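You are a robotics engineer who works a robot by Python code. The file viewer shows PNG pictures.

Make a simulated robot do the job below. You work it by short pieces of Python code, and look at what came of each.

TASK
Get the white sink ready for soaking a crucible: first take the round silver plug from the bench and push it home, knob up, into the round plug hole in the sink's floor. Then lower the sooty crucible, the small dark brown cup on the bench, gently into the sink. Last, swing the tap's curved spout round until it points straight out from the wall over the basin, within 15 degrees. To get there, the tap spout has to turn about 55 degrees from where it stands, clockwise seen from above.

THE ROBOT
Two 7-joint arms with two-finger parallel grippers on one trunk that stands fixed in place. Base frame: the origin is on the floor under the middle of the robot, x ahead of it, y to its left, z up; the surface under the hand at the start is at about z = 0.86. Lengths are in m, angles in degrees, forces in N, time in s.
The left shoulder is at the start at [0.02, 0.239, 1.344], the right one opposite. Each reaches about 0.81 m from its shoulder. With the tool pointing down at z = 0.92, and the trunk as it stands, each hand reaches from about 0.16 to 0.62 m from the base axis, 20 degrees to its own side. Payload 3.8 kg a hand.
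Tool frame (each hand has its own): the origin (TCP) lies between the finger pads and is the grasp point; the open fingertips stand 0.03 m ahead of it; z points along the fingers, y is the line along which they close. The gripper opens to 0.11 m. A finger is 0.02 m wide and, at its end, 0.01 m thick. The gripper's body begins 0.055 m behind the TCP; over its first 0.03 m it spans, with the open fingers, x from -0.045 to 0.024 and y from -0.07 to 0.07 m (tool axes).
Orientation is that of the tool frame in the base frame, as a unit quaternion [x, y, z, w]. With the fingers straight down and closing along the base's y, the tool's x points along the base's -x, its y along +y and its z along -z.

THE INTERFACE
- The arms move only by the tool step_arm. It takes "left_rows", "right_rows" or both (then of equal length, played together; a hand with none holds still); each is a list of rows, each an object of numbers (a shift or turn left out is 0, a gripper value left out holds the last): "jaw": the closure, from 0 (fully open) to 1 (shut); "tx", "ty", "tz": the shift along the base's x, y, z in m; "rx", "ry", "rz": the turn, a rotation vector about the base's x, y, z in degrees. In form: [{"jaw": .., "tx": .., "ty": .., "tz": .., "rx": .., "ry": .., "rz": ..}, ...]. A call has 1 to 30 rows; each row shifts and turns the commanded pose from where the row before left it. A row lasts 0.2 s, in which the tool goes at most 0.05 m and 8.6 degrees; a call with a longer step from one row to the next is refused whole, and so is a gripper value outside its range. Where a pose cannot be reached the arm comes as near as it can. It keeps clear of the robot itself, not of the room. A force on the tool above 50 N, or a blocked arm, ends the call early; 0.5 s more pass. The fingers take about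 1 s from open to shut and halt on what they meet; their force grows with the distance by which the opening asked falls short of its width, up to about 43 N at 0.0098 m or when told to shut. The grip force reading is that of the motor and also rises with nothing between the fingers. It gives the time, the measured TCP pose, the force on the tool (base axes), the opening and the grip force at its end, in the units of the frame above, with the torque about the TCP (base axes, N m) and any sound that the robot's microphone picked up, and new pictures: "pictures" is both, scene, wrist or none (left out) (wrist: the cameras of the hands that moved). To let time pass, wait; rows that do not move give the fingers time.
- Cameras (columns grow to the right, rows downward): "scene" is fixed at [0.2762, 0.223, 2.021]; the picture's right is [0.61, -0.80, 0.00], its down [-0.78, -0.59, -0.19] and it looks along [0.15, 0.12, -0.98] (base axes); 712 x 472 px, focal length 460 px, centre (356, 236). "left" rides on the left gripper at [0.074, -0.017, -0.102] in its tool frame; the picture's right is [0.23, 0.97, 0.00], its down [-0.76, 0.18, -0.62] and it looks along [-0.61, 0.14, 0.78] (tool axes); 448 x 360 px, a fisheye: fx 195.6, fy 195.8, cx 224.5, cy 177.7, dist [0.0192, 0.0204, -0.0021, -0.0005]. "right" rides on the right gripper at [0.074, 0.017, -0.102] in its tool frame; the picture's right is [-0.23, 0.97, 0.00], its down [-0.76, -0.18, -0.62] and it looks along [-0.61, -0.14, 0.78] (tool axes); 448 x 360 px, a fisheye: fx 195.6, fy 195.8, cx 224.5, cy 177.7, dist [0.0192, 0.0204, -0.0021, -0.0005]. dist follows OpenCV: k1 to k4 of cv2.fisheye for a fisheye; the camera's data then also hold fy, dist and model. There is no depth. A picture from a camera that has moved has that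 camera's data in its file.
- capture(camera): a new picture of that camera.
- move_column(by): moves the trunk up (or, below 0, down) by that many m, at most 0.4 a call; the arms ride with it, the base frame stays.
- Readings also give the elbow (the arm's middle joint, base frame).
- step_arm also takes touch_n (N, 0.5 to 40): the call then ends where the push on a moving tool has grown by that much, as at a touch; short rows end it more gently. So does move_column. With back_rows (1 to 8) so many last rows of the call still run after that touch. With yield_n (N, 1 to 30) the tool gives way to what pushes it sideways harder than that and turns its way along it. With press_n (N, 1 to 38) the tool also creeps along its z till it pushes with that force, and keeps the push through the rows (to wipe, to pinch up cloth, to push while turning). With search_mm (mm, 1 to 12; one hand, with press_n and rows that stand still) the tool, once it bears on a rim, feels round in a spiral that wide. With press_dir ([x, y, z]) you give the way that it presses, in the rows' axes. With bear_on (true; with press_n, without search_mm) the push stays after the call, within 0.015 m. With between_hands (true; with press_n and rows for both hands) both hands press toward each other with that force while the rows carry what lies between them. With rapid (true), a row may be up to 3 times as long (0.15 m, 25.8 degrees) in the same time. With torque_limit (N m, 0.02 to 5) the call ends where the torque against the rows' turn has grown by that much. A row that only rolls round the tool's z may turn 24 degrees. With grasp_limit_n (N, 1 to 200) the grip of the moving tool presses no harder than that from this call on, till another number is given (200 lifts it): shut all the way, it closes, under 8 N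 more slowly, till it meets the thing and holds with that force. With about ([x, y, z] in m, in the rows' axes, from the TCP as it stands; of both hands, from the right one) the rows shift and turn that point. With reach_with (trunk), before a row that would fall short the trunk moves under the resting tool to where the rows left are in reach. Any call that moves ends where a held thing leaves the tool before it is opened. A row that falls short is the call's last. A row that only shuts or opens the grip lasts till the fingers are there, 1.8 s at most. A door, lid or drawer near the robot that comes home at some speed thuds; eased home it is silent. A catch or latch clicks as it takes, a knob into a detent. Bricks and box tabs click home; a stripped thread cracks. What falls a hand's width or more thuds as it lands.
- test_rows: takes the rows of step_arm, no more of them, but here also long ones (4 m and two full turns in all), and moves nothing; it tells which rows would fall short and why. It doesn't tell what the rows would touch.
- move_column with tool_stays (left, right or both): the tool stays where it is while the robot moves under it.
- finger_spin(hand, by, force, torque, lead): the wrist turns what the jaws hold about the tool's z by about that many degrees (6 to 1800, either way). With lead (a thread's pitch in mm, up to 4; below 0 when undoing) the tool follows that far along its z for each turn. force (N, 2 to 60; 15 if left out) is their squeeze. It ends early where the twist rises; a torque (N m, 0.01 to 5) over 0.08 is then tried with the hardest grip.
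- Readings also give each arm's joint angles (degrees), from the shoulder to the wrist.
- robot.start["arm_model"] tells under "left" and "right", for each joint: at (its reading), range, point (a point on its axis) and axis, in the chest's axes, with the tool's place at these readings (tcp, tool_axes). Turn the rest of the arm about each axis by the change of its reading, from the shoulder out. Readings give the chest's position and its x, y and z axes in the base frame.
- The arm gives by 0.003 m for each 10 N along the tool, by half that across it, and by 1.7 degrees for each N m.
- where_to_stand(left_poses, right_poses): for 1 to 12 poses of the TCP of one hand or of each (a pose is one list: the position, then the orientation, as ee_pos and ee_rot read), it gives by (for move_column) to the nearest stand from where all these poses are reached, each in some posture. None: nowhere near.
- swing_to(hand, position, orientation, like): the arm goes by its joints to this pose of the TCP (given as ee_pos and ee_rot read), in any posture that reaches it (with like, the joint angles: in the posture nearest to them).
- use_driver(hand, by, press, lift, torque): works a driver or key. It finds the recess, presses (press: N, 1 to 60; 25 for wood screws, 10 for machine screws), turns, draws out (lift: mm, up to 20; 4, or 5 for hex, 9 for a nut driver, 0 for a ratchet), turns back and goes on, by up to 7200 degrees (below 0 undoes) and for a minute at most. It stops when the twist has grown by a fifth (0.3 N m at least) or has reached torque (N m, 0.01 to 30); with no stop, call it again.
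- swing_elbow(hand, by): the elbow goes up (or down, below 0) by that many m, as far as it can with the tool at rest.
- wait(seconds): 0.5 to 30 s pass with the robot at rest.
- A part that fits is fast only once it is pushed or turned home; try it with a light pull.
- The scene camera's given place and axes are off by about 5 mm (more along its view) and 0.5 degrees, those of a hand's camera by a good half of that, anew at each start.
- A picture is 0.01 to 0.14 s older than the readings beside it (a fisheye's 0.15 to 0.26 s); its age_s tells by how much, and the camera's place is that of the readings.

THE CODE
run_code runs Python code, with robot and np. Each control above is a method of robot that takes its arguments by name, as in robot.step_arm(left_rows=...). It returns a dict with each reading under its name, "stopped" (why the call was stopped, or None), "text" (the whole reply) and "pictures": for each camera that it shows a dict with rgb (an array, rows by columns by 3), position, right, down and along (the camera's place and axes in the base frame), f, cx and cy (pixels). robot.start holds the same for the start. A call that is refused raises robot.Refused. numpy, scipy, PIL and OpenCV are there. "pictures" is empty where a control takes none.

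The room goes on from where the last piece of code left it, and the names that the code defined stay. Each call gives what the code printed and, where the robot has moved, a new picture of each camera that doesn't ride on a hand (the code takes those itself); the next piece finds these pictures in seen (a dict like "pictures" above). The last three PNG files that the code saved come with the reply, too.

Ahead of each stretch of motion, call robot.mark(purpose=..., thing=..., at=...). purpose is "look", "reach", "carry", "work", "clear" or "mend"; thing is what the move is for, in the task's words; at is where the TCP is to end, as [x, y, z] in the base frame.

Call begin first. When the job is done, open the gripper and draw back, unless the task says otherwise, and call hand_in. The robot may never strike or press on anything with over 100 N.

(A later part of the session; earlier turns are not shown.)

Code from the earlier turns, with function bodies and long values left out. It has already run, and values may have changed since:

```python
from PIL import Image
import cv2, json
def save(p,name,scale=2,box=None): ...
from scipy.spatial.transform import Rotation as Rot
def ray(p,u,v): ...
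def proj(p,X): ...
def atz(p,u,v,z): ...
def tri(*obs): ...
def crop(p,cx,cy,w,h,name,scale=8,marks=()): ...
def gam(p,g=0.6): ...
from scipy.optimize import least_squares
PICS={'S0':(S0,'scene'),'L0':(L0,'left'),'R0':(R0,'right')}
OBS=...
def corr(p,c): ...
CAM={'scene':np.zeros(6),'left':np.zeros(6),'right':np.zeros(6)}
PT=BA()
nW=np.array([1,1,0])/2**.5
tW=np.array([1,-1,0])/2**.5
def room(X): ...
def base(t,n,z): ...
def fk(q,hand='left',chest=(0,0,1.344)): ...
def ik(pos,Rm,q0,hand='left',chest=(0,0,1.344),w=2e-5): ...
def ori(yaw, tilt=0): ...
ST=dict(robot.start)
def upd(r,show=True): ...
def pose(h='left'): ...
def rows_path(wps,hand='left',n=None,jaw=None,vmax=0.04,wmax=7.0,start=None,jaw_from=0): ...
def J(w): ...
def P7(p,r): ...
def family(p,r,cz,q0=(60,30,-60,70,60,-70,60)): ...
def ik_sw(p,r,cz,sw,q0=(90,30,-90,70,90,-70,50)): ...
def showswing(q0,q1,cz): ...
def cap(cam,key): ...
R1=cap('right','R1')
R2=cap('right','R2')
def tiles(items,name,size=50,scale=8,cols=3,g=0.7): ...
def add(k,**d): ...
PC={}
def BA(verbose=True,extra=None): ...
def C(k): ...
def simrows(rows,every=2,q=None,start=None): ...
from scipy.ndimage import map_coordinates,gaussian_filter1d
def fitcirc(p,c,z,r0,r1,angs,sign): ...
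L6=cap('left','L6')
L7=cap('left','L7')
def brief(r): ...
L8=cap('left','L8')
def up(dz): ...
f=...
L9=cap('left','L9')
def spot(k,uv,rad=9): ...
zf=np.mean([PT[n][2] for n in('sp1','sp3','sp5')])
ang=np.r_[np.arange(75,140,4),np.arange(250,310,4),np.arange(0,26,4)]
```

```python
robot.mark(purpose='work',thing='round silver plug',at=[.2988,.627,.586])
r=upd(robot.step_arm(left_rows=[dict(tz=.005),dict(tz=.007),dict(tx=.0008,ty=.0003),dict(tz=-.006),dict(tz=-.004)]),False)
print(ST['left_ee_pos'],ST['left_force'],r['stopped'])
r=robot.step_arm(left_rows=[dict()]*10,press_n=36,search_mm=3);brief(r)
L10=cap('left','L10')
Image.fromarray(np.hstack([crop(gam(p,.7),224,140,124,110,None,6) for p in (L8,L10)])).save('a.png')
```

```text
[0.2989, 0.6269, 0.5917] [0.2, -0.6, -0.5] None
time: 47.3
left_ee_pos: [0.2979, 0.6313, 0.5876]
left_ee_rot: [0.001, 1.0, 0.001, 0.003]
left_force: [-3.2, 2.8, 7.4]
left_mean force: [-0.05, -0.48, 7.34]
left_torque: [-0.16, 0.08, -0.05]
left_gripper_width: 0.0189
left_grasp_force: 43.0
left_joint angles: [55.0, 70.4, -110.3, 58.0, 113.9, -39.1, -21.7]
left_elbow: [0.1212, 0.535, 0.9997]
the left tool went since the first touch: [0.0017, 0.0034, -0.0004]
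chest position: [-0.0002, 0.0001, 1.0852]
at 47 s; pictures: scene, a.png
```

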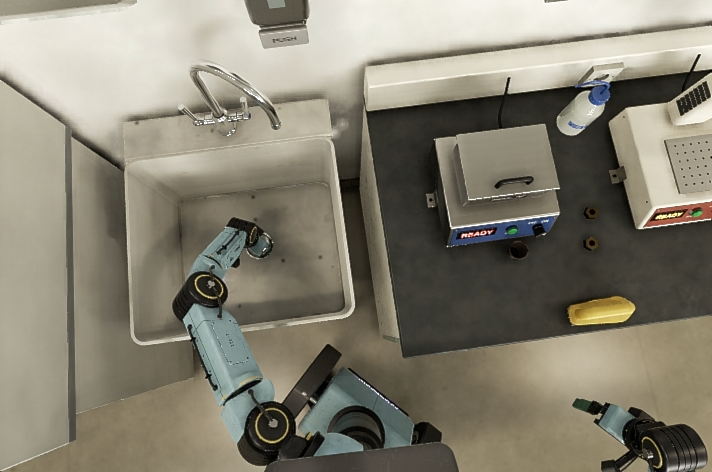

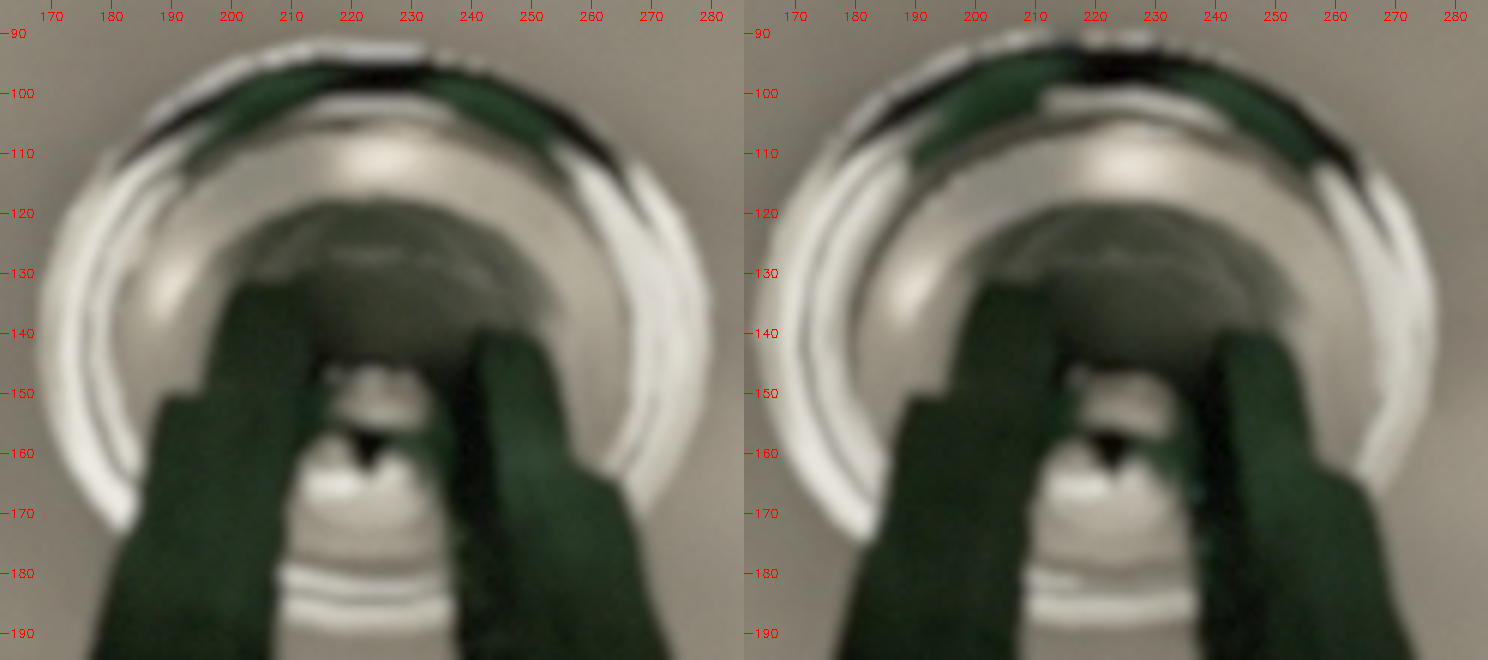

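```python
def ortho(k,tr,nr,z,res=.002):
    p=C(k);T,N=np.meshgrid(np.arange(*tr,res),np.arange(*nr,res))
    X=T.reshape(-1,1)*tW+N.reshape(-1,1)*nW+[0,0,z];uv=proj(p,X)
    return np.stack([map_coordinates(p['rgb'][...,c].astype(float),[uv[:,1],uv[:,0]],order=1).reshape(T.shape) for c in range(3)],-1),T,N
def edge_t(k,z):
    im,T,N=ortho(k,(.125,.18),(.33,.5),z,.0005);g=im.mean(2).mean(0);d=gaussian_filter1d(g,3,order=1);return round(T[0,np.argmin(d)],4)
def edge_n(k,z):
    im,T,N=ortho(k,(.25,.4),(.24,.29),z,.0005);g=im.mean(2).mean(1);d=gaussian_filter1d(g,3,order=1);return round(N[np.argmin(d),0],4)
for z in(.85,.855,.86,.865): print(z,'side',{k:edge_t(k,z) for k in('L1','L2','L3','R0','R1')},'front',{k:edge_n(k,z) for k in('S0','L0','L1','L2','L3','R0')})
def bp(im): g=np.log(im.mean(2)+5);return cv2.GaussianBlur(g,(0,0),1.5)-cv2.GaussianBlur(g,(0,0),6)
for a,b in(('L2','R2'),('L3','R2'),('L0','R2'),('L0','R1'),('L2','S0'),('L3','S0'),('L2','L3'),('L2','R1'),('L3','R0'),('L2','L0')):
    out=[];zs=np.arange(.84,.876,.001)
    for z in zs:
        A,T,N=ortho(a,(.17,.50),(.28,.46),z);B,_,_=ortho(b,(.17,.50),(.28,.46),z)
        m=(np.hypot(T-.264,N-.406)>.075)&(T>.19)&(T<.42)&(N>.29)&(N<.42)&(A.min(2)>15)&(B.min(2)>15)&(abs(A[...,1]-A[...,0])<8)&(abs(B[...,1]-B[...,0])<8)
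        bad=((A.min(2)<15)|(B.min(2)<15)|(abs(A[...,1]-A[...,0])>10)|(abs(B[...,1]-B[...,0])>10)).astype(np.uint8)
        m&=cv2.dilate(bad,np.ones((25,25),np.uint8))==0
        out.append(np.corrcoef(bp(A)[m],bp(B)[m])[0,1] if m.sum()>100 else 0)
    print(a,b,zs[np.argmax(out)].round(3),np.max(out).round(2),m.sum())
for k in('L6','L7','L8','L9'): print(k,PC[k][:3],np.degrees(PC[k][3:]))
for n in('sp1','sp3','sp5'): print(n,'left cam only',tri(*[(C(k),*v) for k,v in OBS[n].items() if k in('L5','L6','L7','L9')]))
```

```text
0.85 side {'L1': np.float64(0.149), 'L2': np.float64(0.1465), 'L3': np.float64(0.147), 'R0': np.float64(0.15), 'R1': np.float64(0.147)} front {'S0': np.float64(0.2645), 'L0': np.float64(0.2605), 'L1': np.float64(0.265), 'L2': np.float64(0.2615), 'L3': np.float64(0.2605), 'R0': np.float64(0.2655)}
0.855 side {'L1': np.float64(0.1495), 'L2': np.float64(0.148), 'L3': np.float64(0.1495), 'R0': np.float64(0.1505), 'R1': np.float64(0.1495)} front {'S0': np.float64(0.265), 'L0': np.float64(0.263), 'L1': np.float64(0.266), 'L2': np.float64(0.263), 'L3': np.float64(0.263), 'R0': np.float64(0.2655)}
0.86 side {'L1': np.float64(0.1505), 'L2': np.float64(0.1495), 'L3': np.float64(0.152), 'R0': np.float64(0.1515), 'R1': np.float64(0.1525)} front {'S0': np.float64(0.2655), 'L0': np.float64(0.2655), 'L1': np.float64(0.2665), 'L2': np.float64(0.2645), 'L3': np.float64(0.266), 'R0': np.float64(0.2655)}
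0.865 side {'L1': np.float64(0.151), 'L2': np.float64(0.151), 'L3': np.float64(0.1545), 'R0': np.float64(0.152), 'R1': np.float64(0.1555)} front {'S0': np.float64(0.2655), 'L0': np.float64(0.268), 'L1': np.float64(0.2675), 'L2': np.float64(0.266), 'L3': np.float64(0.2685), 'R0': np.float64(0.2655)}
L2 R2 0.863 0.69 1691
L3 R2 0.862 0.65 2497
L0 R2 0.863 0.52 3544
L0 R1 0.862 0.52 4777
L2 S0 0.858 0.75 1552
L3 S0 0.863 0.56 1007
L2 L3 0.858 0.91 1766
L2 R1 0.862 0.69 2405
L3 R0 0.862 0.35 2645
L2 L0 0.863 0.78 2405
L6 [ 0.0002  0.0002 -0.0004] [-0.0197  0.0422 -0.0175]
L7 [0.0001 0.0001 0.0005] [-0.0233  0.0203  0.0477]
L8 [ 0.0001 -0.0002  0.0002] [ 0.026   0.0525 -0.01  ]
L9 [-0.0002 -0.0005  0.    ] [ 0.0746 -0.0627  0.0537]
sp1 left cam only (array([0.3089, 0.5329, 0.5542]), [0.0, 0.0001, 0.0, 0.0001])
sp3 left cam only (array([0.3892, 0.4453, 0.5549]), [0.0001, 0.0001, 0.0001, 0.0])
sp5 left cam only (array([0.1881, 0.7343, 0.5564]), [0.0001, 0.0001, 0.0001, 0.0001])
at 47 s; pictures: none, as the robot has not moved
```

```python
def offs(k):
    a=fitcirc(C(k),[.301,.6262],zf,.0405,.0495,np.r_[ang,np.arange(175,200,4)],-1)[0]
    p,R=pose();c=p+R.apply([0,0,.034])+[.001,-.001,0]
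    b=fitcirc(C(k),c,zf+.001,.031,.0378,np.r_[np.arange(85,130,4),np.arange(265,305,4),np.arange(0,26,4)],1)[0]
    print(k,'ring',a,'plug',b,'ring-plug',a[:2]-b[:2]);return a[:2]-b[:2]
d=offs('L10')
robot.mark(purpose='work',thing='round silver plug',at=[.2985,.6275,.586])
r=upd(robot.step_arm(left_rows=[dict(tz=.004),dict(tx=-.0005,ty=-.003,tz=.001),dict()]),False)
print(ST['left_ee_pos'],ST['left_ee_rot'],ST['left_force'])
L11=cap('left','L11');offs('L11')
Image.fromarray(np.hstack([crop(gam(p,.7),224,140,124,110,None,6) for p in (L9,L11)])).save('a.png')
```

```text
L10 ring [0.3019 0.6267 0.0451] plug [0.3014 0.6288 0.0351] ring-plug [ 0.0005 -0.0021]
[0.2998, 0.6269, 0.5897] [0.003, 1.0, 0.001, 0.002] [0.9, -0.1, -1.6]
L11 ring [0.3003 0.6253 0.0453] plug [0.3031 0.6253 0.0353] ring-plug [-0.0028  0.    ]
at 48 s; pictures: scene, a.png
```

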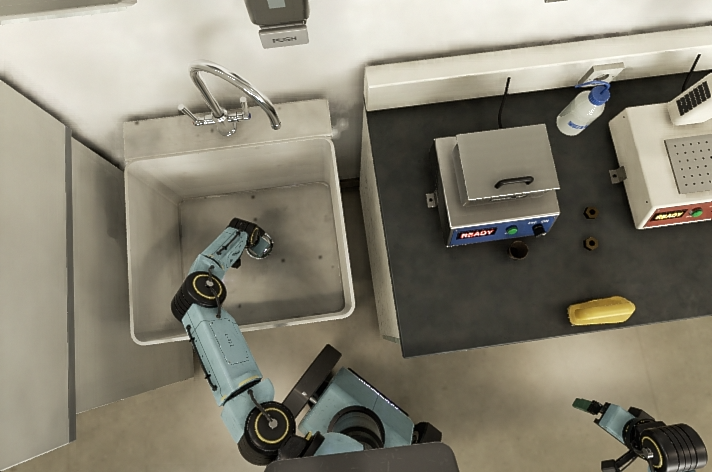

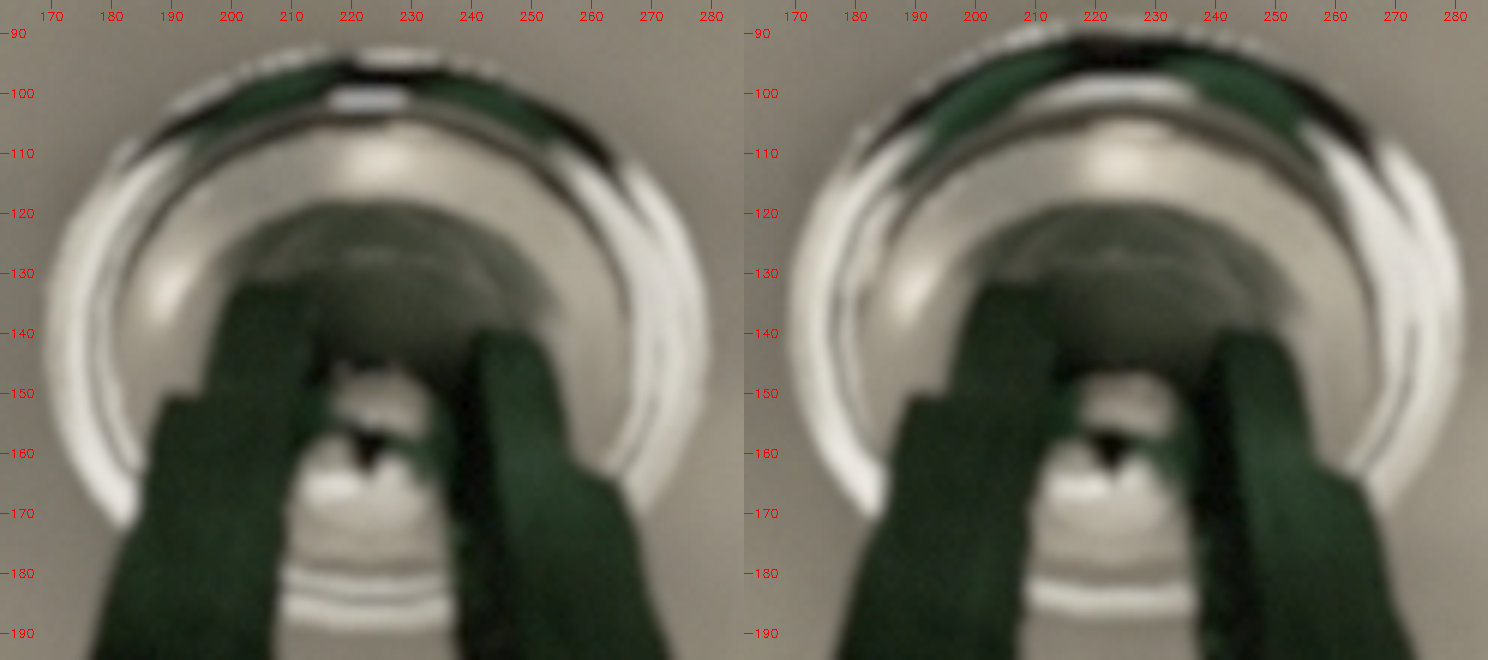

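```python
r=upd(robot.step_arm(left_rows=[dict(tx=-.0022)]),False);print(ST['left_ee_pos'],ST['left_force'])
L12=cap('left','L12');offs('L12')
r=robot.step_arm(left_rows=[dict()]*10,press_n=38);brief(r)
L13=cap('left','L13');offs('L13')
Image.fromarray(np.hstack([crop(gam(p,.7),224,140,124,110,None,6) for p in (L12,L13)])).save('a.png')
```

```text
[0.2985, 0.626, 0.589] [-0.7, -0.2, -1.4]
L12 ring [0.3001 0.6253 0.0452] plug [0.3029 0.6264 0.034 ] ring-plug [-0.0028 -0.0011]
time: 50.7
left_ee_pos: [0.2973, 0.6265, 0.5859]
left_ee_rot: [0.002, 1.0, 0.0, 0.002]
left_force: [-7.4, -8.1, 38.6]
left_mean force: [-5.73, -6.01, 30.37]
left_torque: [-0.12, 0.12, -0.16]
left_gripper_width: 0.0189
left_grasp_force: 43.4
left_joint angles: [54.2, 70.3, -109.6, 58.3, 113.6, -39.0, -21.5]
left_elbow: [0.1234, 0.5312, 0.9984]
chest position: [-0.0023, -0.003, 1.0839]
L13 ring [0.3012 0.6261 0.0451] plug [0.3006 0.6248 0.0348] ring-plug [0.0006 0.0013]
at 51 s; pictures: scene, a.png
```

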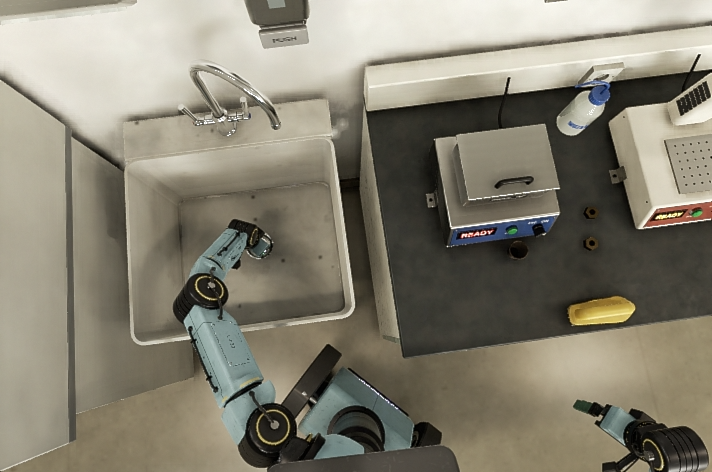

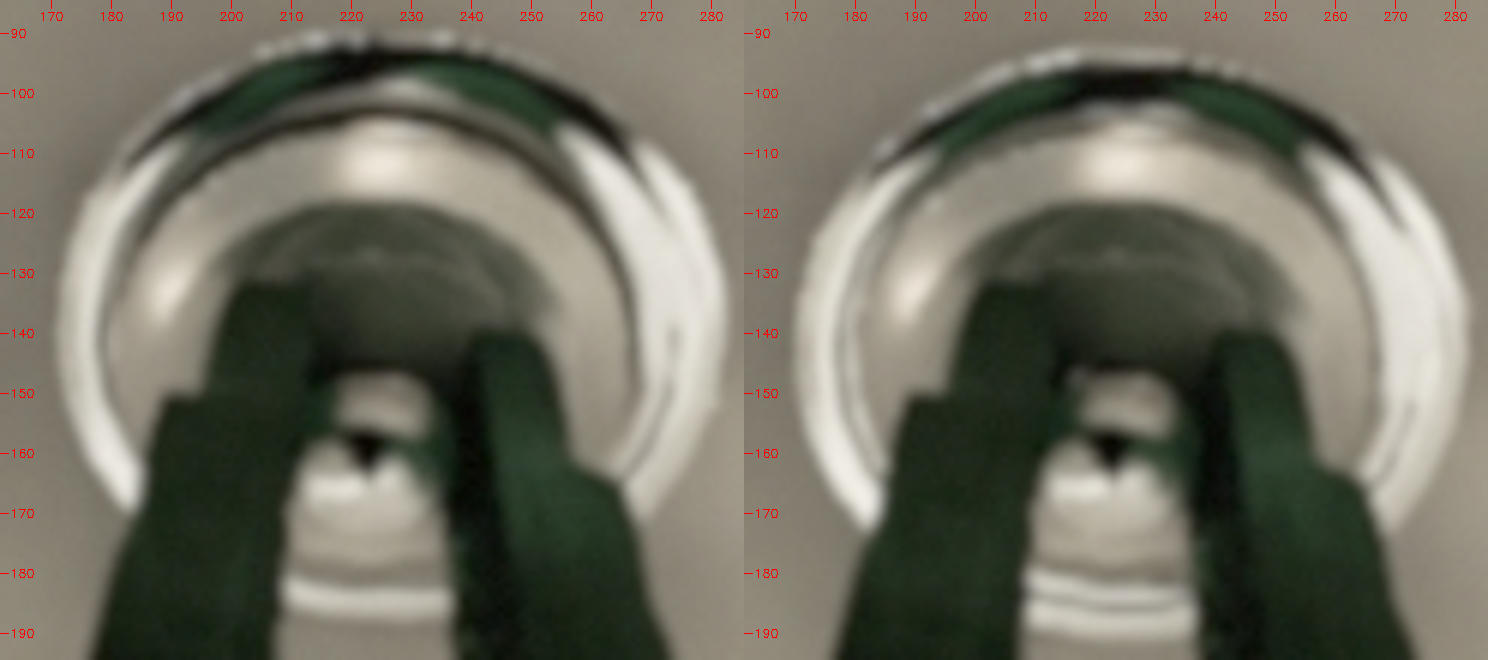

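```python
def campose(k):
    ob=[(PT[n],np.array(spot(k,proj(C(k),PT[n]))[0])) for n in('sp1','sp3','sp5')]
    p0=corr(PICS[k][0],CAM['left'])
    def f(x):
        p=corr(p0,x);return np.r_[np.concatenate([(proj(p,X)-uv)/.1 for X,uv in ob]),x[:3]/.003,x[3:]/np.radians(.5)]
    x=least_squares(f,np.zeros(6),x_scale=.001).x;p=corr(p0,x)
    M=np.array([p['right'],p['down'],p['along']]).T
    return p['position'],M,p0['position']
pc,M,_=campose('L8');v=M.T@(np.array([.3005,.6261,.555])-pc)
for k in('L7','L8','L9','L10','L11','L12','L13'):
    pc,M,p0=campose(k);print(k,'cam',pc,'read',p0,'plug',pc+M@v)
```

```text
L7 cam [0.2244 0.6096 0.6915] read [0.2239 0.6096 0.6918] plug [0.3    0.626  0.5566]
L8 cam [0.2241 0.6108 0.6895] read [0.2243 0.6107 0.6899] plug [0.3005 0.6261 0.555 ]
L9 cam [0.2242 0.61   0.6917] read [0.2246 0.6106 0.6921] plug [0.2997 0.6255 0.5567]
L10 cam [0.2263 0.6124 0.6893] read [0.2263 0.6136 0.6892] plug [0.3015 0.6293 0.5542]
L11 cam [0.2274 0.6097 0.6905] read [0.2264 0.6088 0.6909] plug [0.3032 0.6254 0.5557]
L12 cam [0.2264 0.608  0.6914] read [0.2247 0.6072 0.6919] plug [0.3023 0.6239 0.5567]
L13 cam [0.2243 0.6084 0.689 ] read [0.2239 0.6084 0.689 ] plug [0.3002 0.6242 0.5543]
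at 51 s; pictures: none, as the robot has not moved
```

```python
f=up(.012)
for i in range(2):
    if f<-1.5 or ST['left_ee_pos'][2]>.589: break
    f=up(float(np.clip((f+2.5)*.00045,.0005,.006)))
L14=cap('left','L14');offs('L14')
pc,M,p0=campose('L14');print('plug',pc+M@v)
Image.fromarray(np.hstack([crop(gam(p,.7),224,140,124,110,None,6) for p in (L13,L14)])).save('a.png')
```

```text
0.012 [0.3003, 0.6268, 0.5878] [1.7, 3.9, 7.9] [1.21, 3.26, 8.62] None []
0.005004 [0.2991, 0.6259, 0.5884] [0.1, -0.4, -1.4] [-0.27, -0.3, -0.2] None []
0.001035 [0.2992, 0.6264, 0.5888] [0.4, -1.0, 0.1] [0.05, -0.09, 0.01] None []
L14 ring [0.3016 0.6262 0.045 ] plug [0.3022 0.6252 0.035 ] ring-plug [-0.0007  0.001 ]
plug [0.3015 0.6239 0.5563]
at 53 s; pictures: scene, a.png
```

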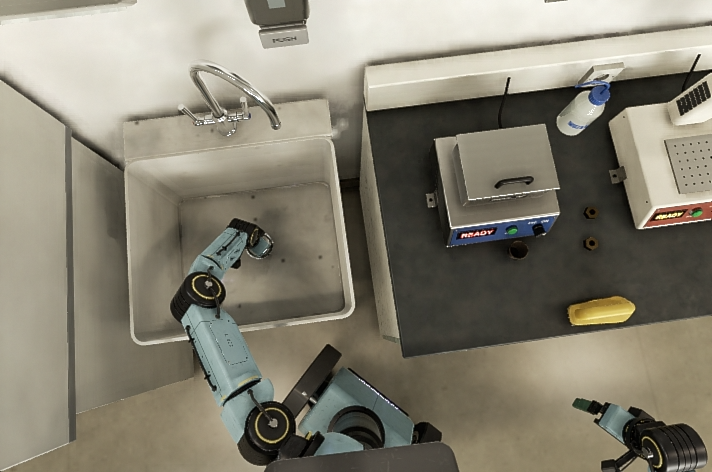

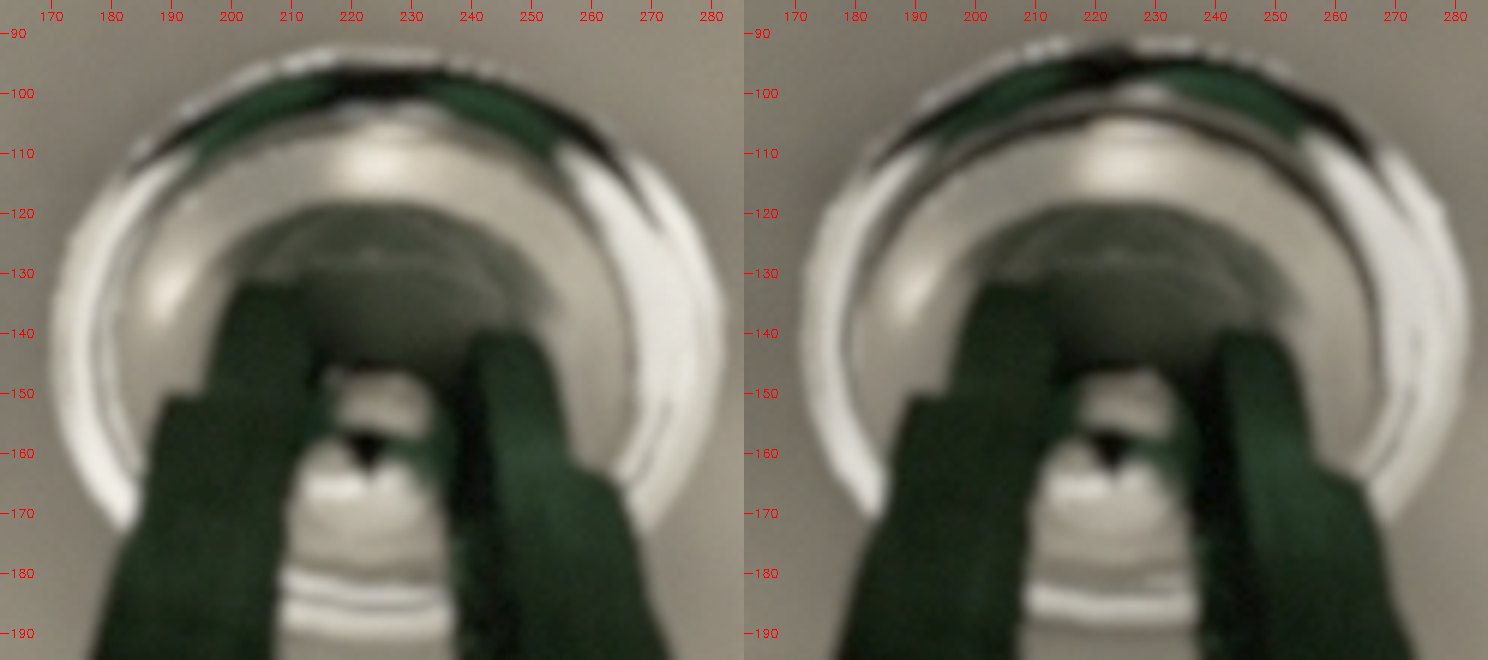

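```python
robot.mark(purpose='work',thing='round silver plug',at=[.2988,.6278,.587])
r=upd(robot.step_arm(left_rows=[dict(tz=.007),dict(tz=.011),dict(tx=-.0005,ty=.0013,tz=.004),dict(tz=-.010),dict(tz=-.007),dict(tz=-.003)]),False)
print(ST['left_ee_pos'],ST['left_ee_rot'],ST['left_force'],r['stopped'])
L15=cap('left','L15');pc,M,p0=campose('L15');print('plug',pc+M@v)
crop(gam(L15,.7),224,140,124,110,'a.png',6);
```

```text
[0.2963, 0.6273, 0.5916] [0.003, 1.0, 0.0, 0.003] [-0.9, 0.7, -1.1] None
plug [0.3002 0.6252 0.5592]
at 55 s; pictures: scene, a.png
```

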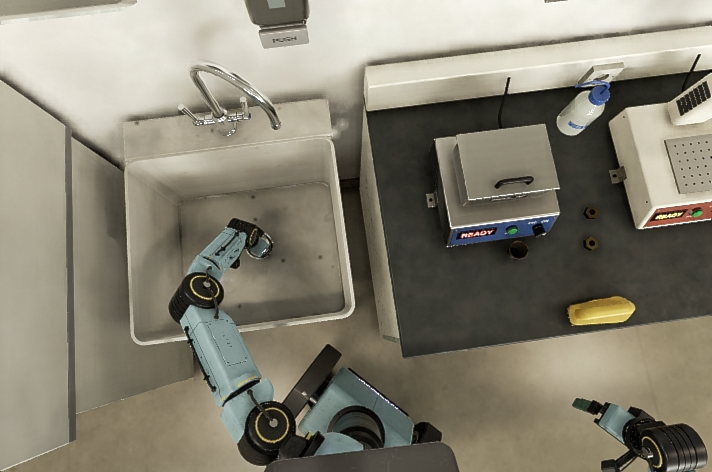

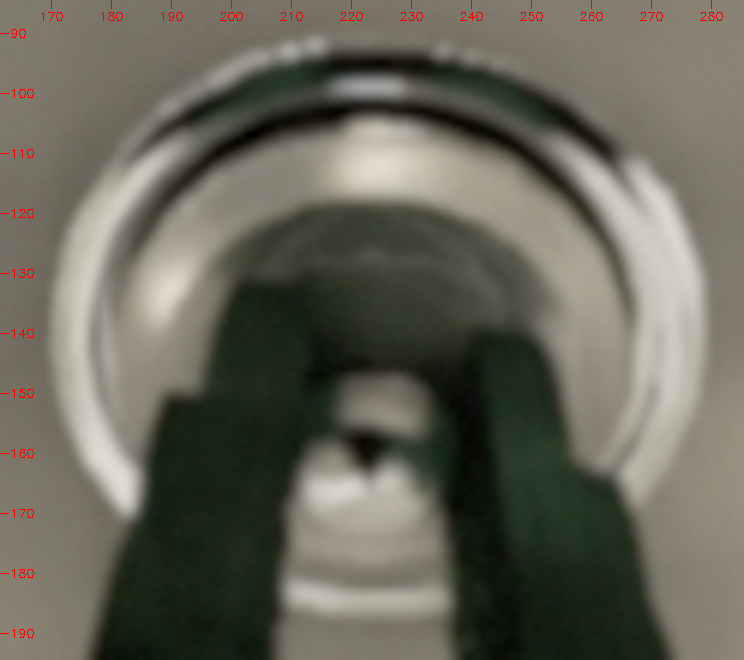

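```python
r=robot.step_arm(left_rows=[dict(tx=.0009,ty=.0009)]+[dict()]*8,press_n=30);brief(r)
L16=cap('left','L16');offs('L16');pc,M,p0=campose('L16');print('plug',pc+M@v)
crop(gam(L16,.7),224,140,124,110,'a.png',6);
```

```text
time: 56.9
left_ee_pos: [0.2994, 0.6267, 0.5863]
left_ee_rot: [0.003, 1.0, 0.0, 0.003]
left_force: [-5.5, -6.5, 30.4]
left_mean force: [-4.02, -5.38, 26.06]
left_torque: [-0.13, 0.17, -0.14]
left_gripper_width: 0.0189
left_grasp_force: 42.7
left_joint angles: [53.2, 70.3, -107.7, 58.0, 112.7, -39.6, -21.5]
left_elbow: [0.1213, 0.5345, 0.9938]
chest position: [-0.0023, -0.0027, 1.0844]
L16 ring [0.3017 0.6257 0.045 ] plug [0.3013 0.6252 0.0347] ring-plug [0.0005 0.0005]
plug [0.3013 0.6257 0.5543]
at 57 s; pictures: scene, a.png
```

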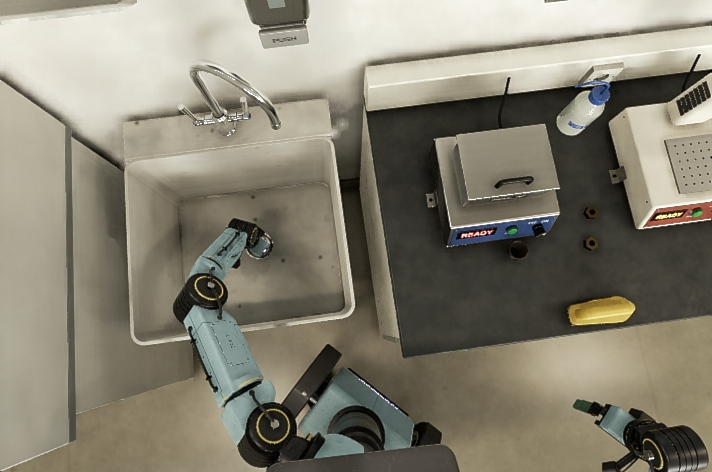

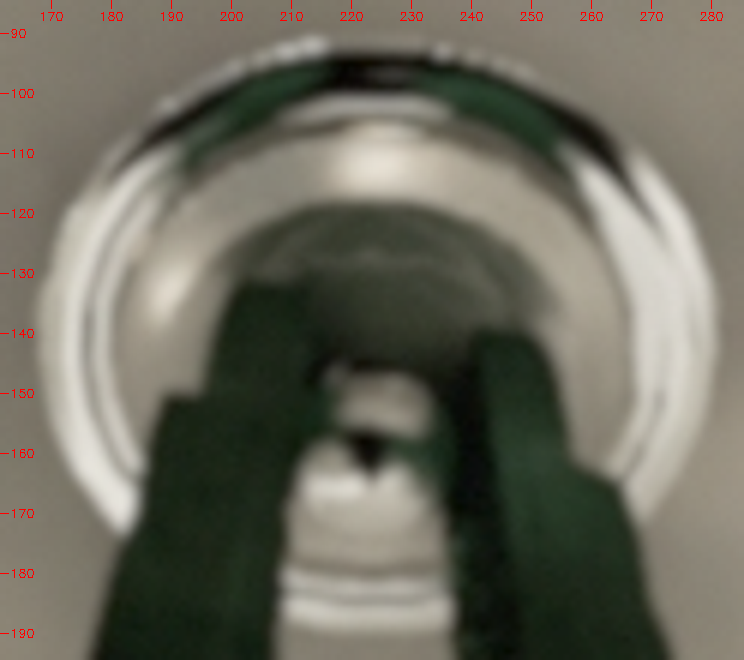

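```python
for n in('cruc','green','bathFL_low','bathFR_top','tip','tapcollar','deckBL','deckFR'): print(n,PT[n],room(PT[n]))
kn=tri((C('S0'),539.8,234.3),(C('R0'),243.3,178),(C('L1'),167.5,170))
print('bath knob tip',kn,room(kn[0]))
def circ(c,r,z): a=np.radians(np.arange(0,360,20));return np.c_[c[0]+r*np.cos(a),c[1]+r*np.sin(a),np.full(len(a),z)]
cc=PT['cruc'];ims=[]
for k in('S0','R0','R1','R2','L1','L0'):
    p=C(k);uv=proj(p,cc-[0,0,.02]);mk=list(proj(p,circ(cc,.023,.904)))+list(proj(p,circ(cc,.014,.861)))
    ims.append(crop(gam(p,.55),uv[0],uv[1],40,40,None,12,marks=mk))
Image.fromarray(np.vstack([np.hstack(ims[:3]),np.hstack(ims[3:])])).save('a.png')
# finger outline in the tool frame from L3 (opening 0.0444): face towards the camera at tool x=+0.01
p3=np.array([0.4721,0.1021,0.8993]);R3m=Rot.from_quat([0.001,1.0,-0.002,-0.002])
for uv in[(196,129),(182,128),(175,146),(166,146),(147,194),(141,195),(259,144),(270,145),(277,166),(285,168),(302,220),(307,221)]:
    o,d=ray(C('L3'),*uv);o=R3m.inv().apply(o-p3);d=R3m.inv().apply(d);print(uv,o+d*(.0105-o[0])/d[0])
print('brush',[room(atz(C('S2'),*uv,.9)) for uv in[(567,310),(572,325),(635,305)]])
```

```text
cruc [0.676  0.0122 0.9041] [0.4694 0.4866 0.9041]
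green [0.6916 0.0556 0.9403] [0.4497 0.5283 0.9403]
bathFL_low [0.5795 0.1561 0.8812] [0.2994 0.5201 0.8812]
bathFR_top [ 0.7873 -0.0062  0.9641] [0.561  0.5523 0.9641]
tip [0.5238 0.6284 1.0684] [-0.0739  0.8148  1.0684]
tapcollar [0.4946 0.8227 0.9339] [-0.232   0.9315  0.9339]
deckBL [0.3335 1.0489 0.8628] [-0.5059  0.9775  0.8628]
deckFR [0.6464 0.5753 0.8542] [0.0503 0.8639 0.8542]
bath knob tip (array([ 0.7222, -0.0023,  0.951 ]), [0.002, 0.0023, 0.002]) [0.5123 0.509  0.951 ]
(196, 129) [ 0.0105 -0.026   0.0308]
(182, 128) [ 0.0105 -0.0362  0.0283]
(175, 146) [ 0.0105 -0.0355  0.0016]
(166, 146) [ 0.0105 -0.0408 -0.0002]
(147, 194) [ 0.0105 -0.0393 -0.0423]
(141, 195) [ 0.0105 -0.0417 -0.0436]
(259, 144) [0.0105 0.0223 0.0272]
(270, 145) [0.0105 0.0318 0.0298]
(277, 166) [0.0105 0.0311 0.0012]
(285, 168) [0.0105 0.037  0.0008]
(302, 220) [ 0.0105  0.0354 -0.0437]
(307, 221) [ 0.0105  0.0383 -0.044 ]
brush [array([0.5585, 0.324 , 0.9   ]), array([0.5625, 0.2874, 0.9   ]), array([0.7261, 0.3134, 0.9   ])]
at 57 s; pictures: a.png
```

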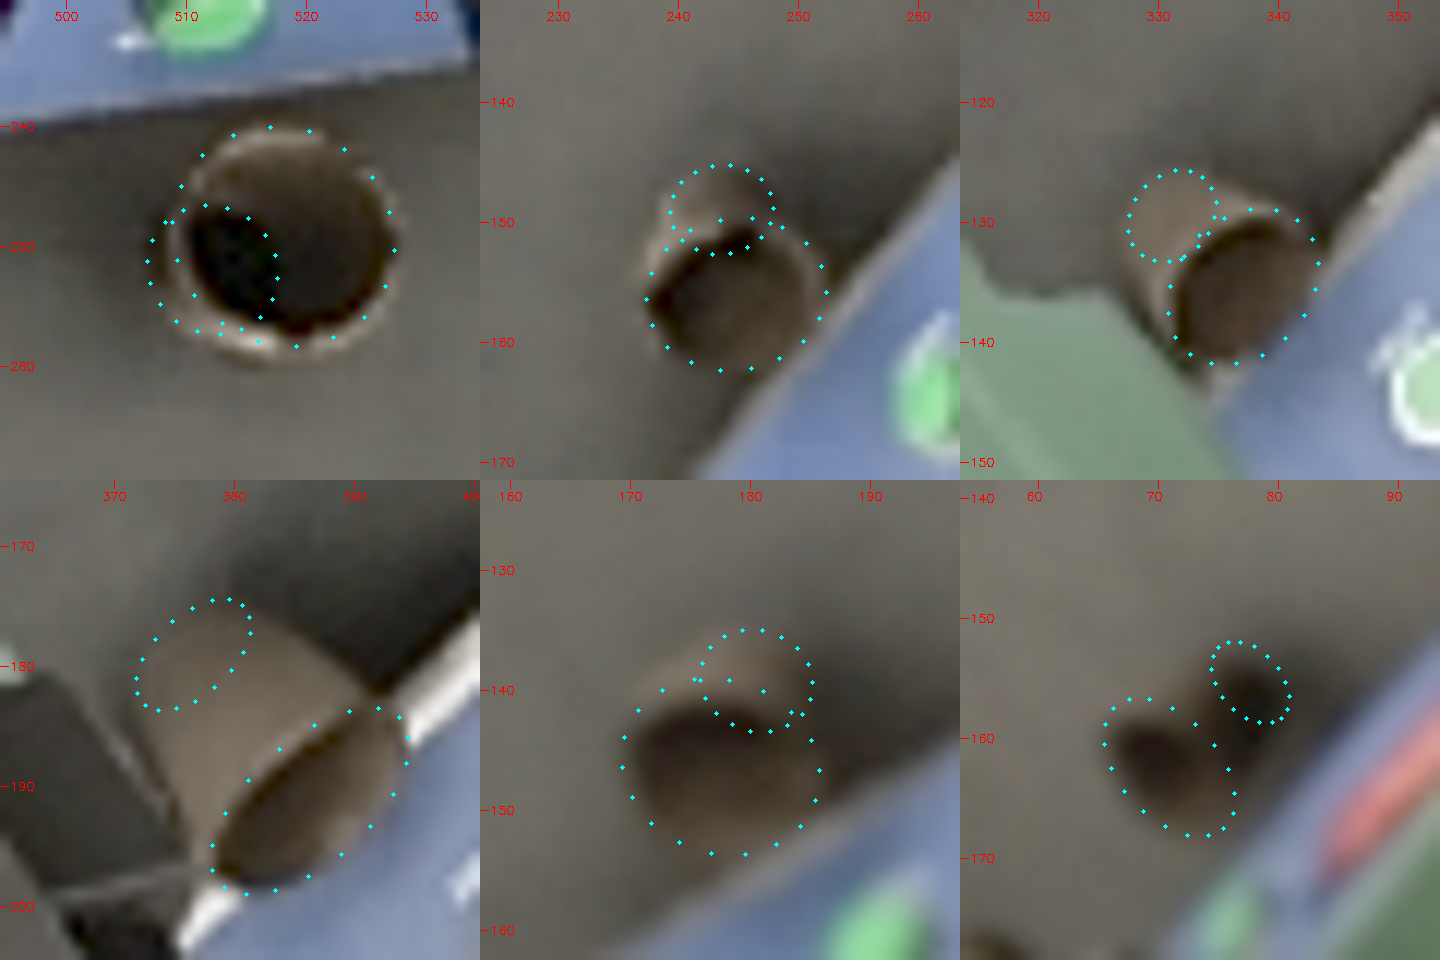

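```python
robot.mark(purpose='clear',thing='round silver plug',at=[.30,.62,.69])
rows=[dict(tz=.011),dict(jaw=J(.06)),dict(tz=.008),dict(tz=.02),dict(tz=.03,ty=-.001),dict(tz=.03,ty=-.003,tx=.001),dict(tz=.02,ty=-.004,tx=.001)]
r=robot.step_arm(left_rows=rows);brief(r)
L17=cap('left','L17');crop(L17,225,115,110,100,'a.png',8)
Rg=ori(18,45);zg=Rg.as_matrix()[:,2];AX=np.array([.676,.0122,.898]);G=AX-.02*zg;PRE=G-.065*zg
path=[([.31,.59,.80],ori(0,0)),([.35,.48,.93],ori(3,8)),([.42,.29,.995],ori(8,24)),([.51,.08,.99],ori(15,39)),(PRE,Rg)]
rows=rows_path(path,vmax=.042);print(len(rows),G,PRE)
q,st=simrows(rows);rows2=rows_path([(G,Rg)],start=st,n=2);simrows(rows2,q=q,start=st)
print(robot.test_rows(left_rows=rows+rows2)['text'])
```

```text
time: 59.2
left_ee_pos: [0.3021, 0.62, 0.6942]
left_ee_rot: [0.003, 1.0, 0.0, 0.003]
left_force: [1.1, -0.3, -0.2]
left_torque: [0.01, 0.02, 0.03]
left_gripper_width: 0.0591
left_grasp_force: 0.1
left_joint angles: [66.0, 86.0, -102.5, 79.9, 95.5, -53.6, -8.1]
left_elbow: [0.0639, 0.5586, 1.0575]
chest position: [0.0004, -0.0001, 1.0839]
23 [0.6626 0.0078 0.9121] [ 0.6188 -0.0064  0.9581]
0 [-0.223  0.651  0.708] [  67.   88. -101.   82.   94.  -56.   -7.] 0.0 elbow [-0.355  0.437  1.062]
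2 [-0.207  0.641  0.776] [ 73.  93. -95.  91.  90. -68.  -2.] 0.0 elbow [-0.375  0.42   1.077]
4 [-0.173  0.624  0.847] [ 78.  96. -88. 102.  89. -78.   7.] 0.0 elbow [-0.387  0.409  1.086]
6 [-0.118  0.599  0.91 ] [ 84.  94. -81. 111.  89. -86.  19.] 0.0 elbow [-0.38   0.416  1.088]
8 [-0.057  0.57   0.95 ] [ 87.  89. -77. 118.  88. -89.  33.] 0.0 elbow [-0.357  0.436  1.089]
10 [0.015 0.537 0.981] [ 91.  79. -75. 124.  85. -92.  50.] 0.0 elbow [-0.31   0.467  1.092]
12 [0.091 0.503 0.995] [ 92.  66. -76. 126.  78. -94.  66.] 0.0 elbow [-0.241  0.495  1.097]
14 [0.167 0.467 0.994] [ 93.  50. -78. 123.  70. -97.  80.] 0.0 elbow [-0.154  0.507  1.101]
16 [0.245 0.433 0.992] [ 93.  34. -82. 115.  62. -99.  89.] 0.0 elbow [-0.065  0.494  1.104]
18 [0.321 0.415 0.989] [ 94.  20. -85. 102.  55. -99.  92.] 0.0 elbow [0.006 0.464 1.106]
20 [0.401 0.423 0.971] [ 92.   8. -89.  81.  49. -92.  89.] 0.0 elbow [0.064 0.422 1.098]
22 [0.442 0.433 0.958] [ 91.   1. -90.  67.  46. -86.  86.] 0.0 elbow [0.093 0.392 1.091]
0 [0.453 0.454 0.935] [ 89.  -1. -91.  60.  45. -81.  83.] 0.0 elbow [0.097 0.387 1.078]
1 [0.463 0.474 0.912] [ 87.  -3. -92.  52.  45. -76.  80.] 0.0 elbow [0.104 0.377 1.066]
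every row is in reach
at 59 s; pictures: scene, a.png
```

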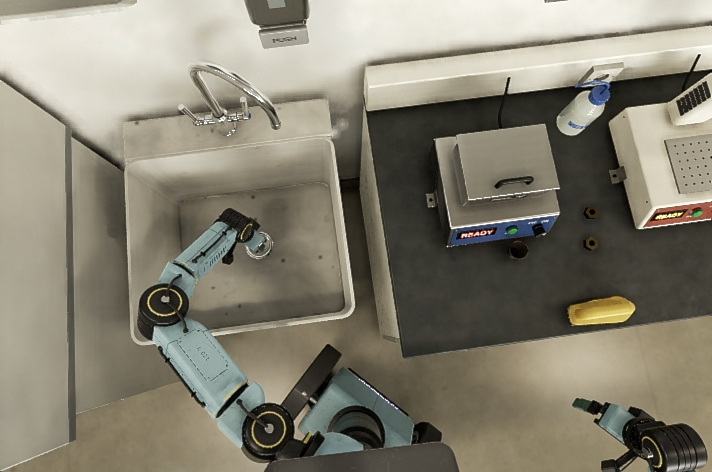

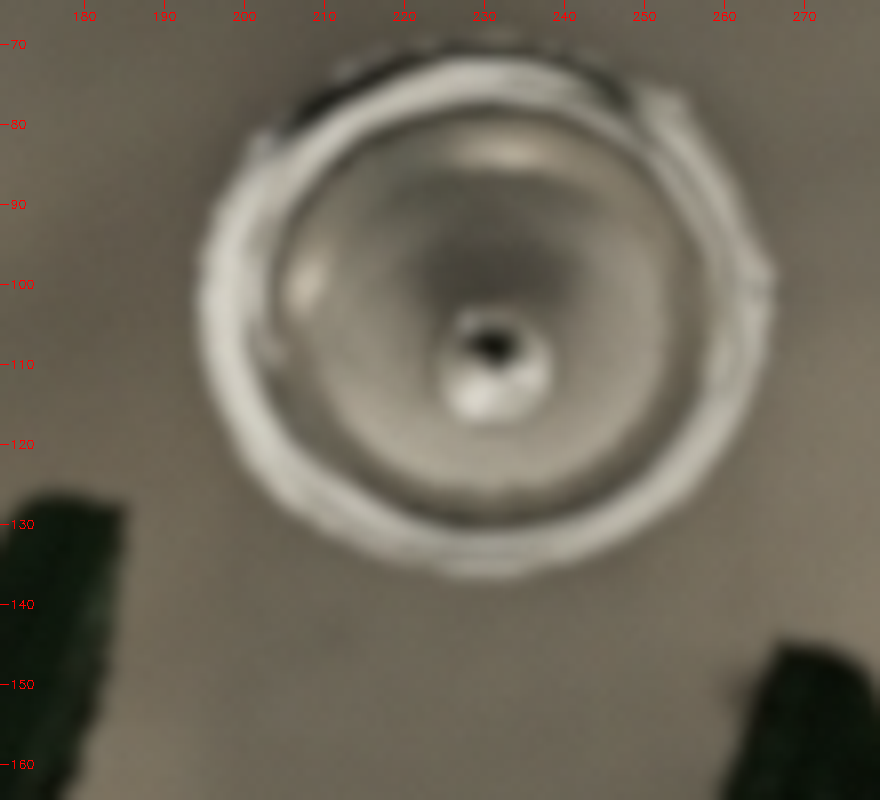

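```python
robot.mark(purpose='reach',thing='sooty crucible',at=[float(x) for x in G])
r=robot.step_arm(left_rows=rows);brief(r)
L18=cap('left','L18');R18=cap('right','R18');save(L18,'l.png',2.5)
p=C('L18');uv=proj(p,cc-[0,0,.02]);crop(gam(p,.6),uv[0],uv[1]+15,170,130,'a.png',7,marks=list(proj(p,circ(cc,.023,.904)))+list(proj(p,circ(cc,.014,.861))))
crop(gam(R18,.7),395,170,110,150,'b.png',6);
```

```text
time: 64.2
left_ee_pos: [0.6176, -0.007, 0.9583]
left_ee_rot: [-0.147, 0.913, 0.057, 0.377]
left_force: [-0.4, 0.8, -0.7]
left_torque: [-0.01, 0.03, 0.01]
left_gripper_width: 0.0591
left_grasp_force: 0.1
left_joint angles: [92.5, 0.3, -91.9, 66.4, 48.3, -85.3, 86.7]
left_elbow: [0.3394, 0.2097, 1.0963]
chest position: [-0.0002, 0.0009, 1.0826]
at 64 s; pictures: scene, l.png, a.png, b.png
```

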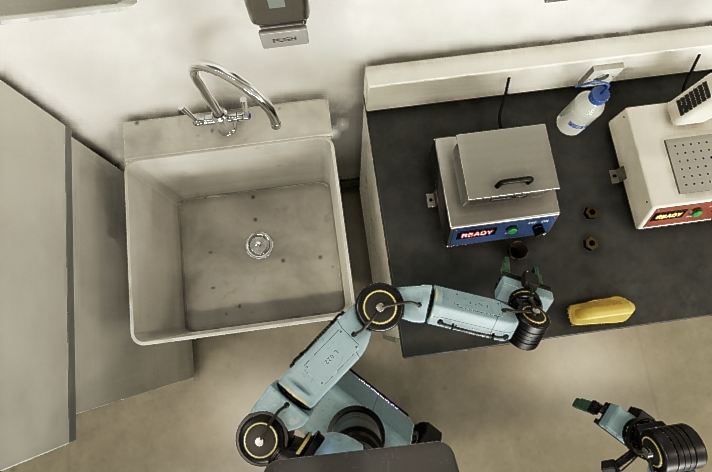

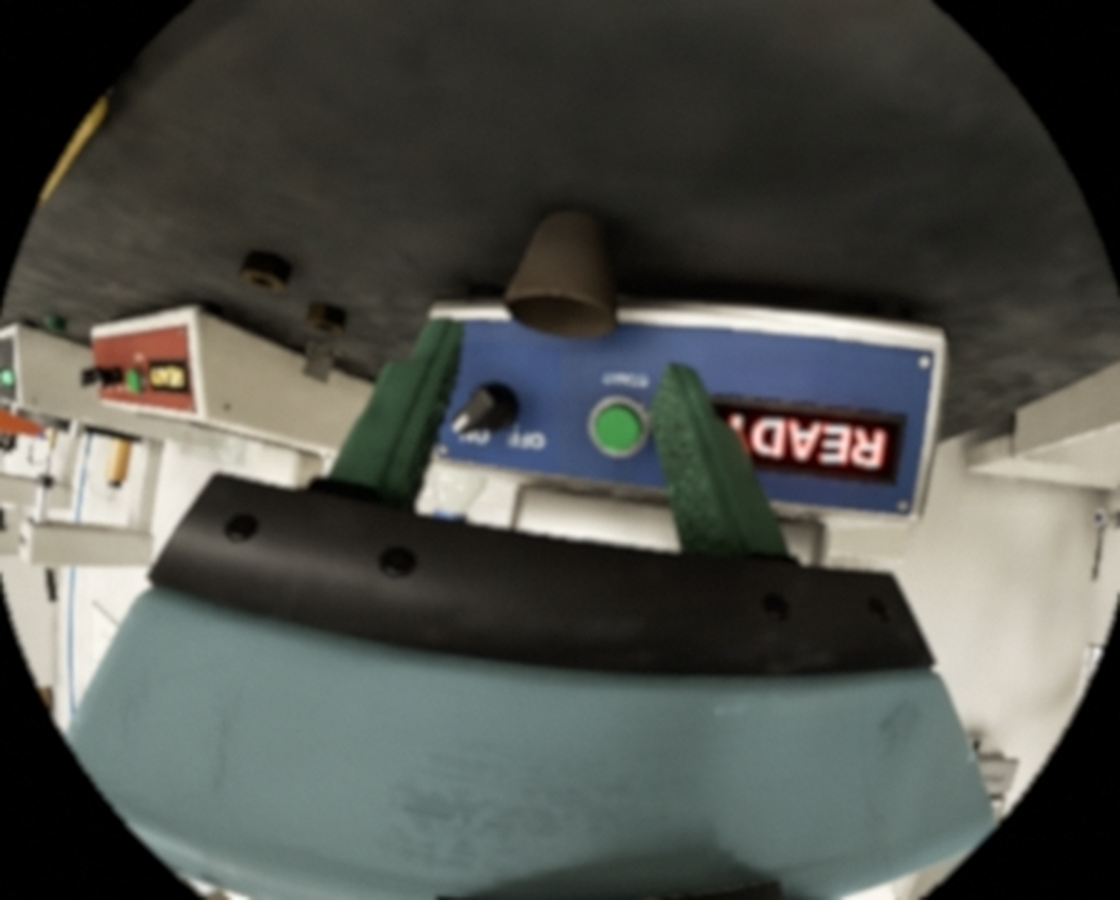

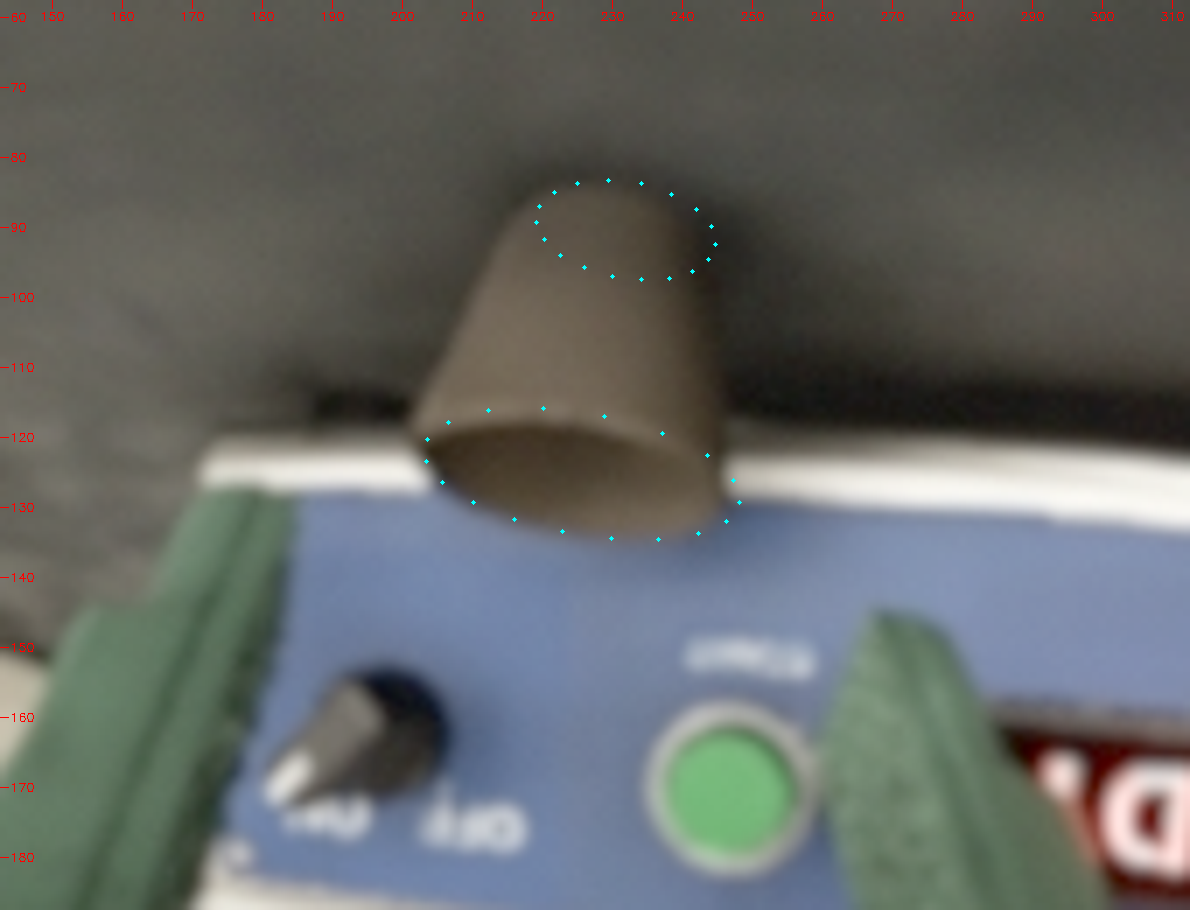

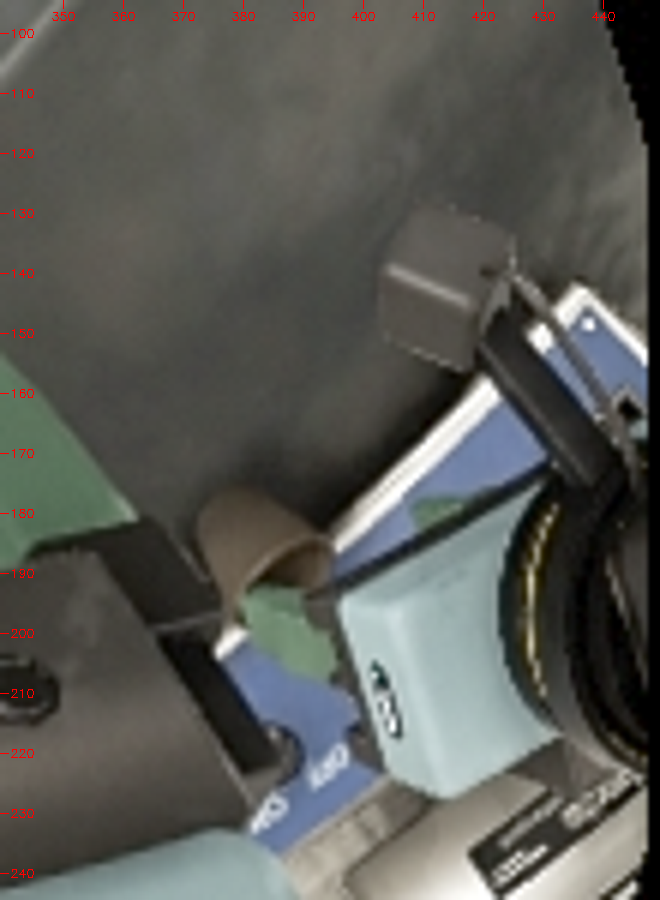

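```python
PICS['S18']=(seen['scene'],'scene')
G=G+np.array([.0006,-.0017,0])
robot.mark(purpose='reach',thing='sooty crucible',at=[float(x) for x in G])
r=robot.step_arm(left_rows=rows_path([(G,Rg)],vmax=.015));brief(r)
L19=cap('left','L19');p=C('L19');crop(gam(p,.6),225,150,190,140,'a.png',6,marks=[proj(p,pose()[0]+pose()[1].apply([0,0,.016]))])
crop(gam(robot.capture(camera='scene')['pictures']['scene'],.6),520,265,90,90,'b.png',10);
```

```text
time: 66.1
left_ee_pos: [0.6649, 0.0074, 0.913]
left_ee_rot: [-0.144, 0.912, 0.059, 0.379]
left_force: [-0.3, 0.5, 0.0]
left_torque: [-0.01, 0.04, -0.02]
left_gripper_width: 0.0591
left_grasp_force: 0.1
left_joint angles: [87.4, -3.3, -93.2, 51.2, 45.3, -74.7, 80.3]
left_elbow: [0.3399, 0.1918, 1.069]
chest position: [-0.0002, 0.0008, 1.0827]
at 66 s; pictures: scene, a.png, b.png
```

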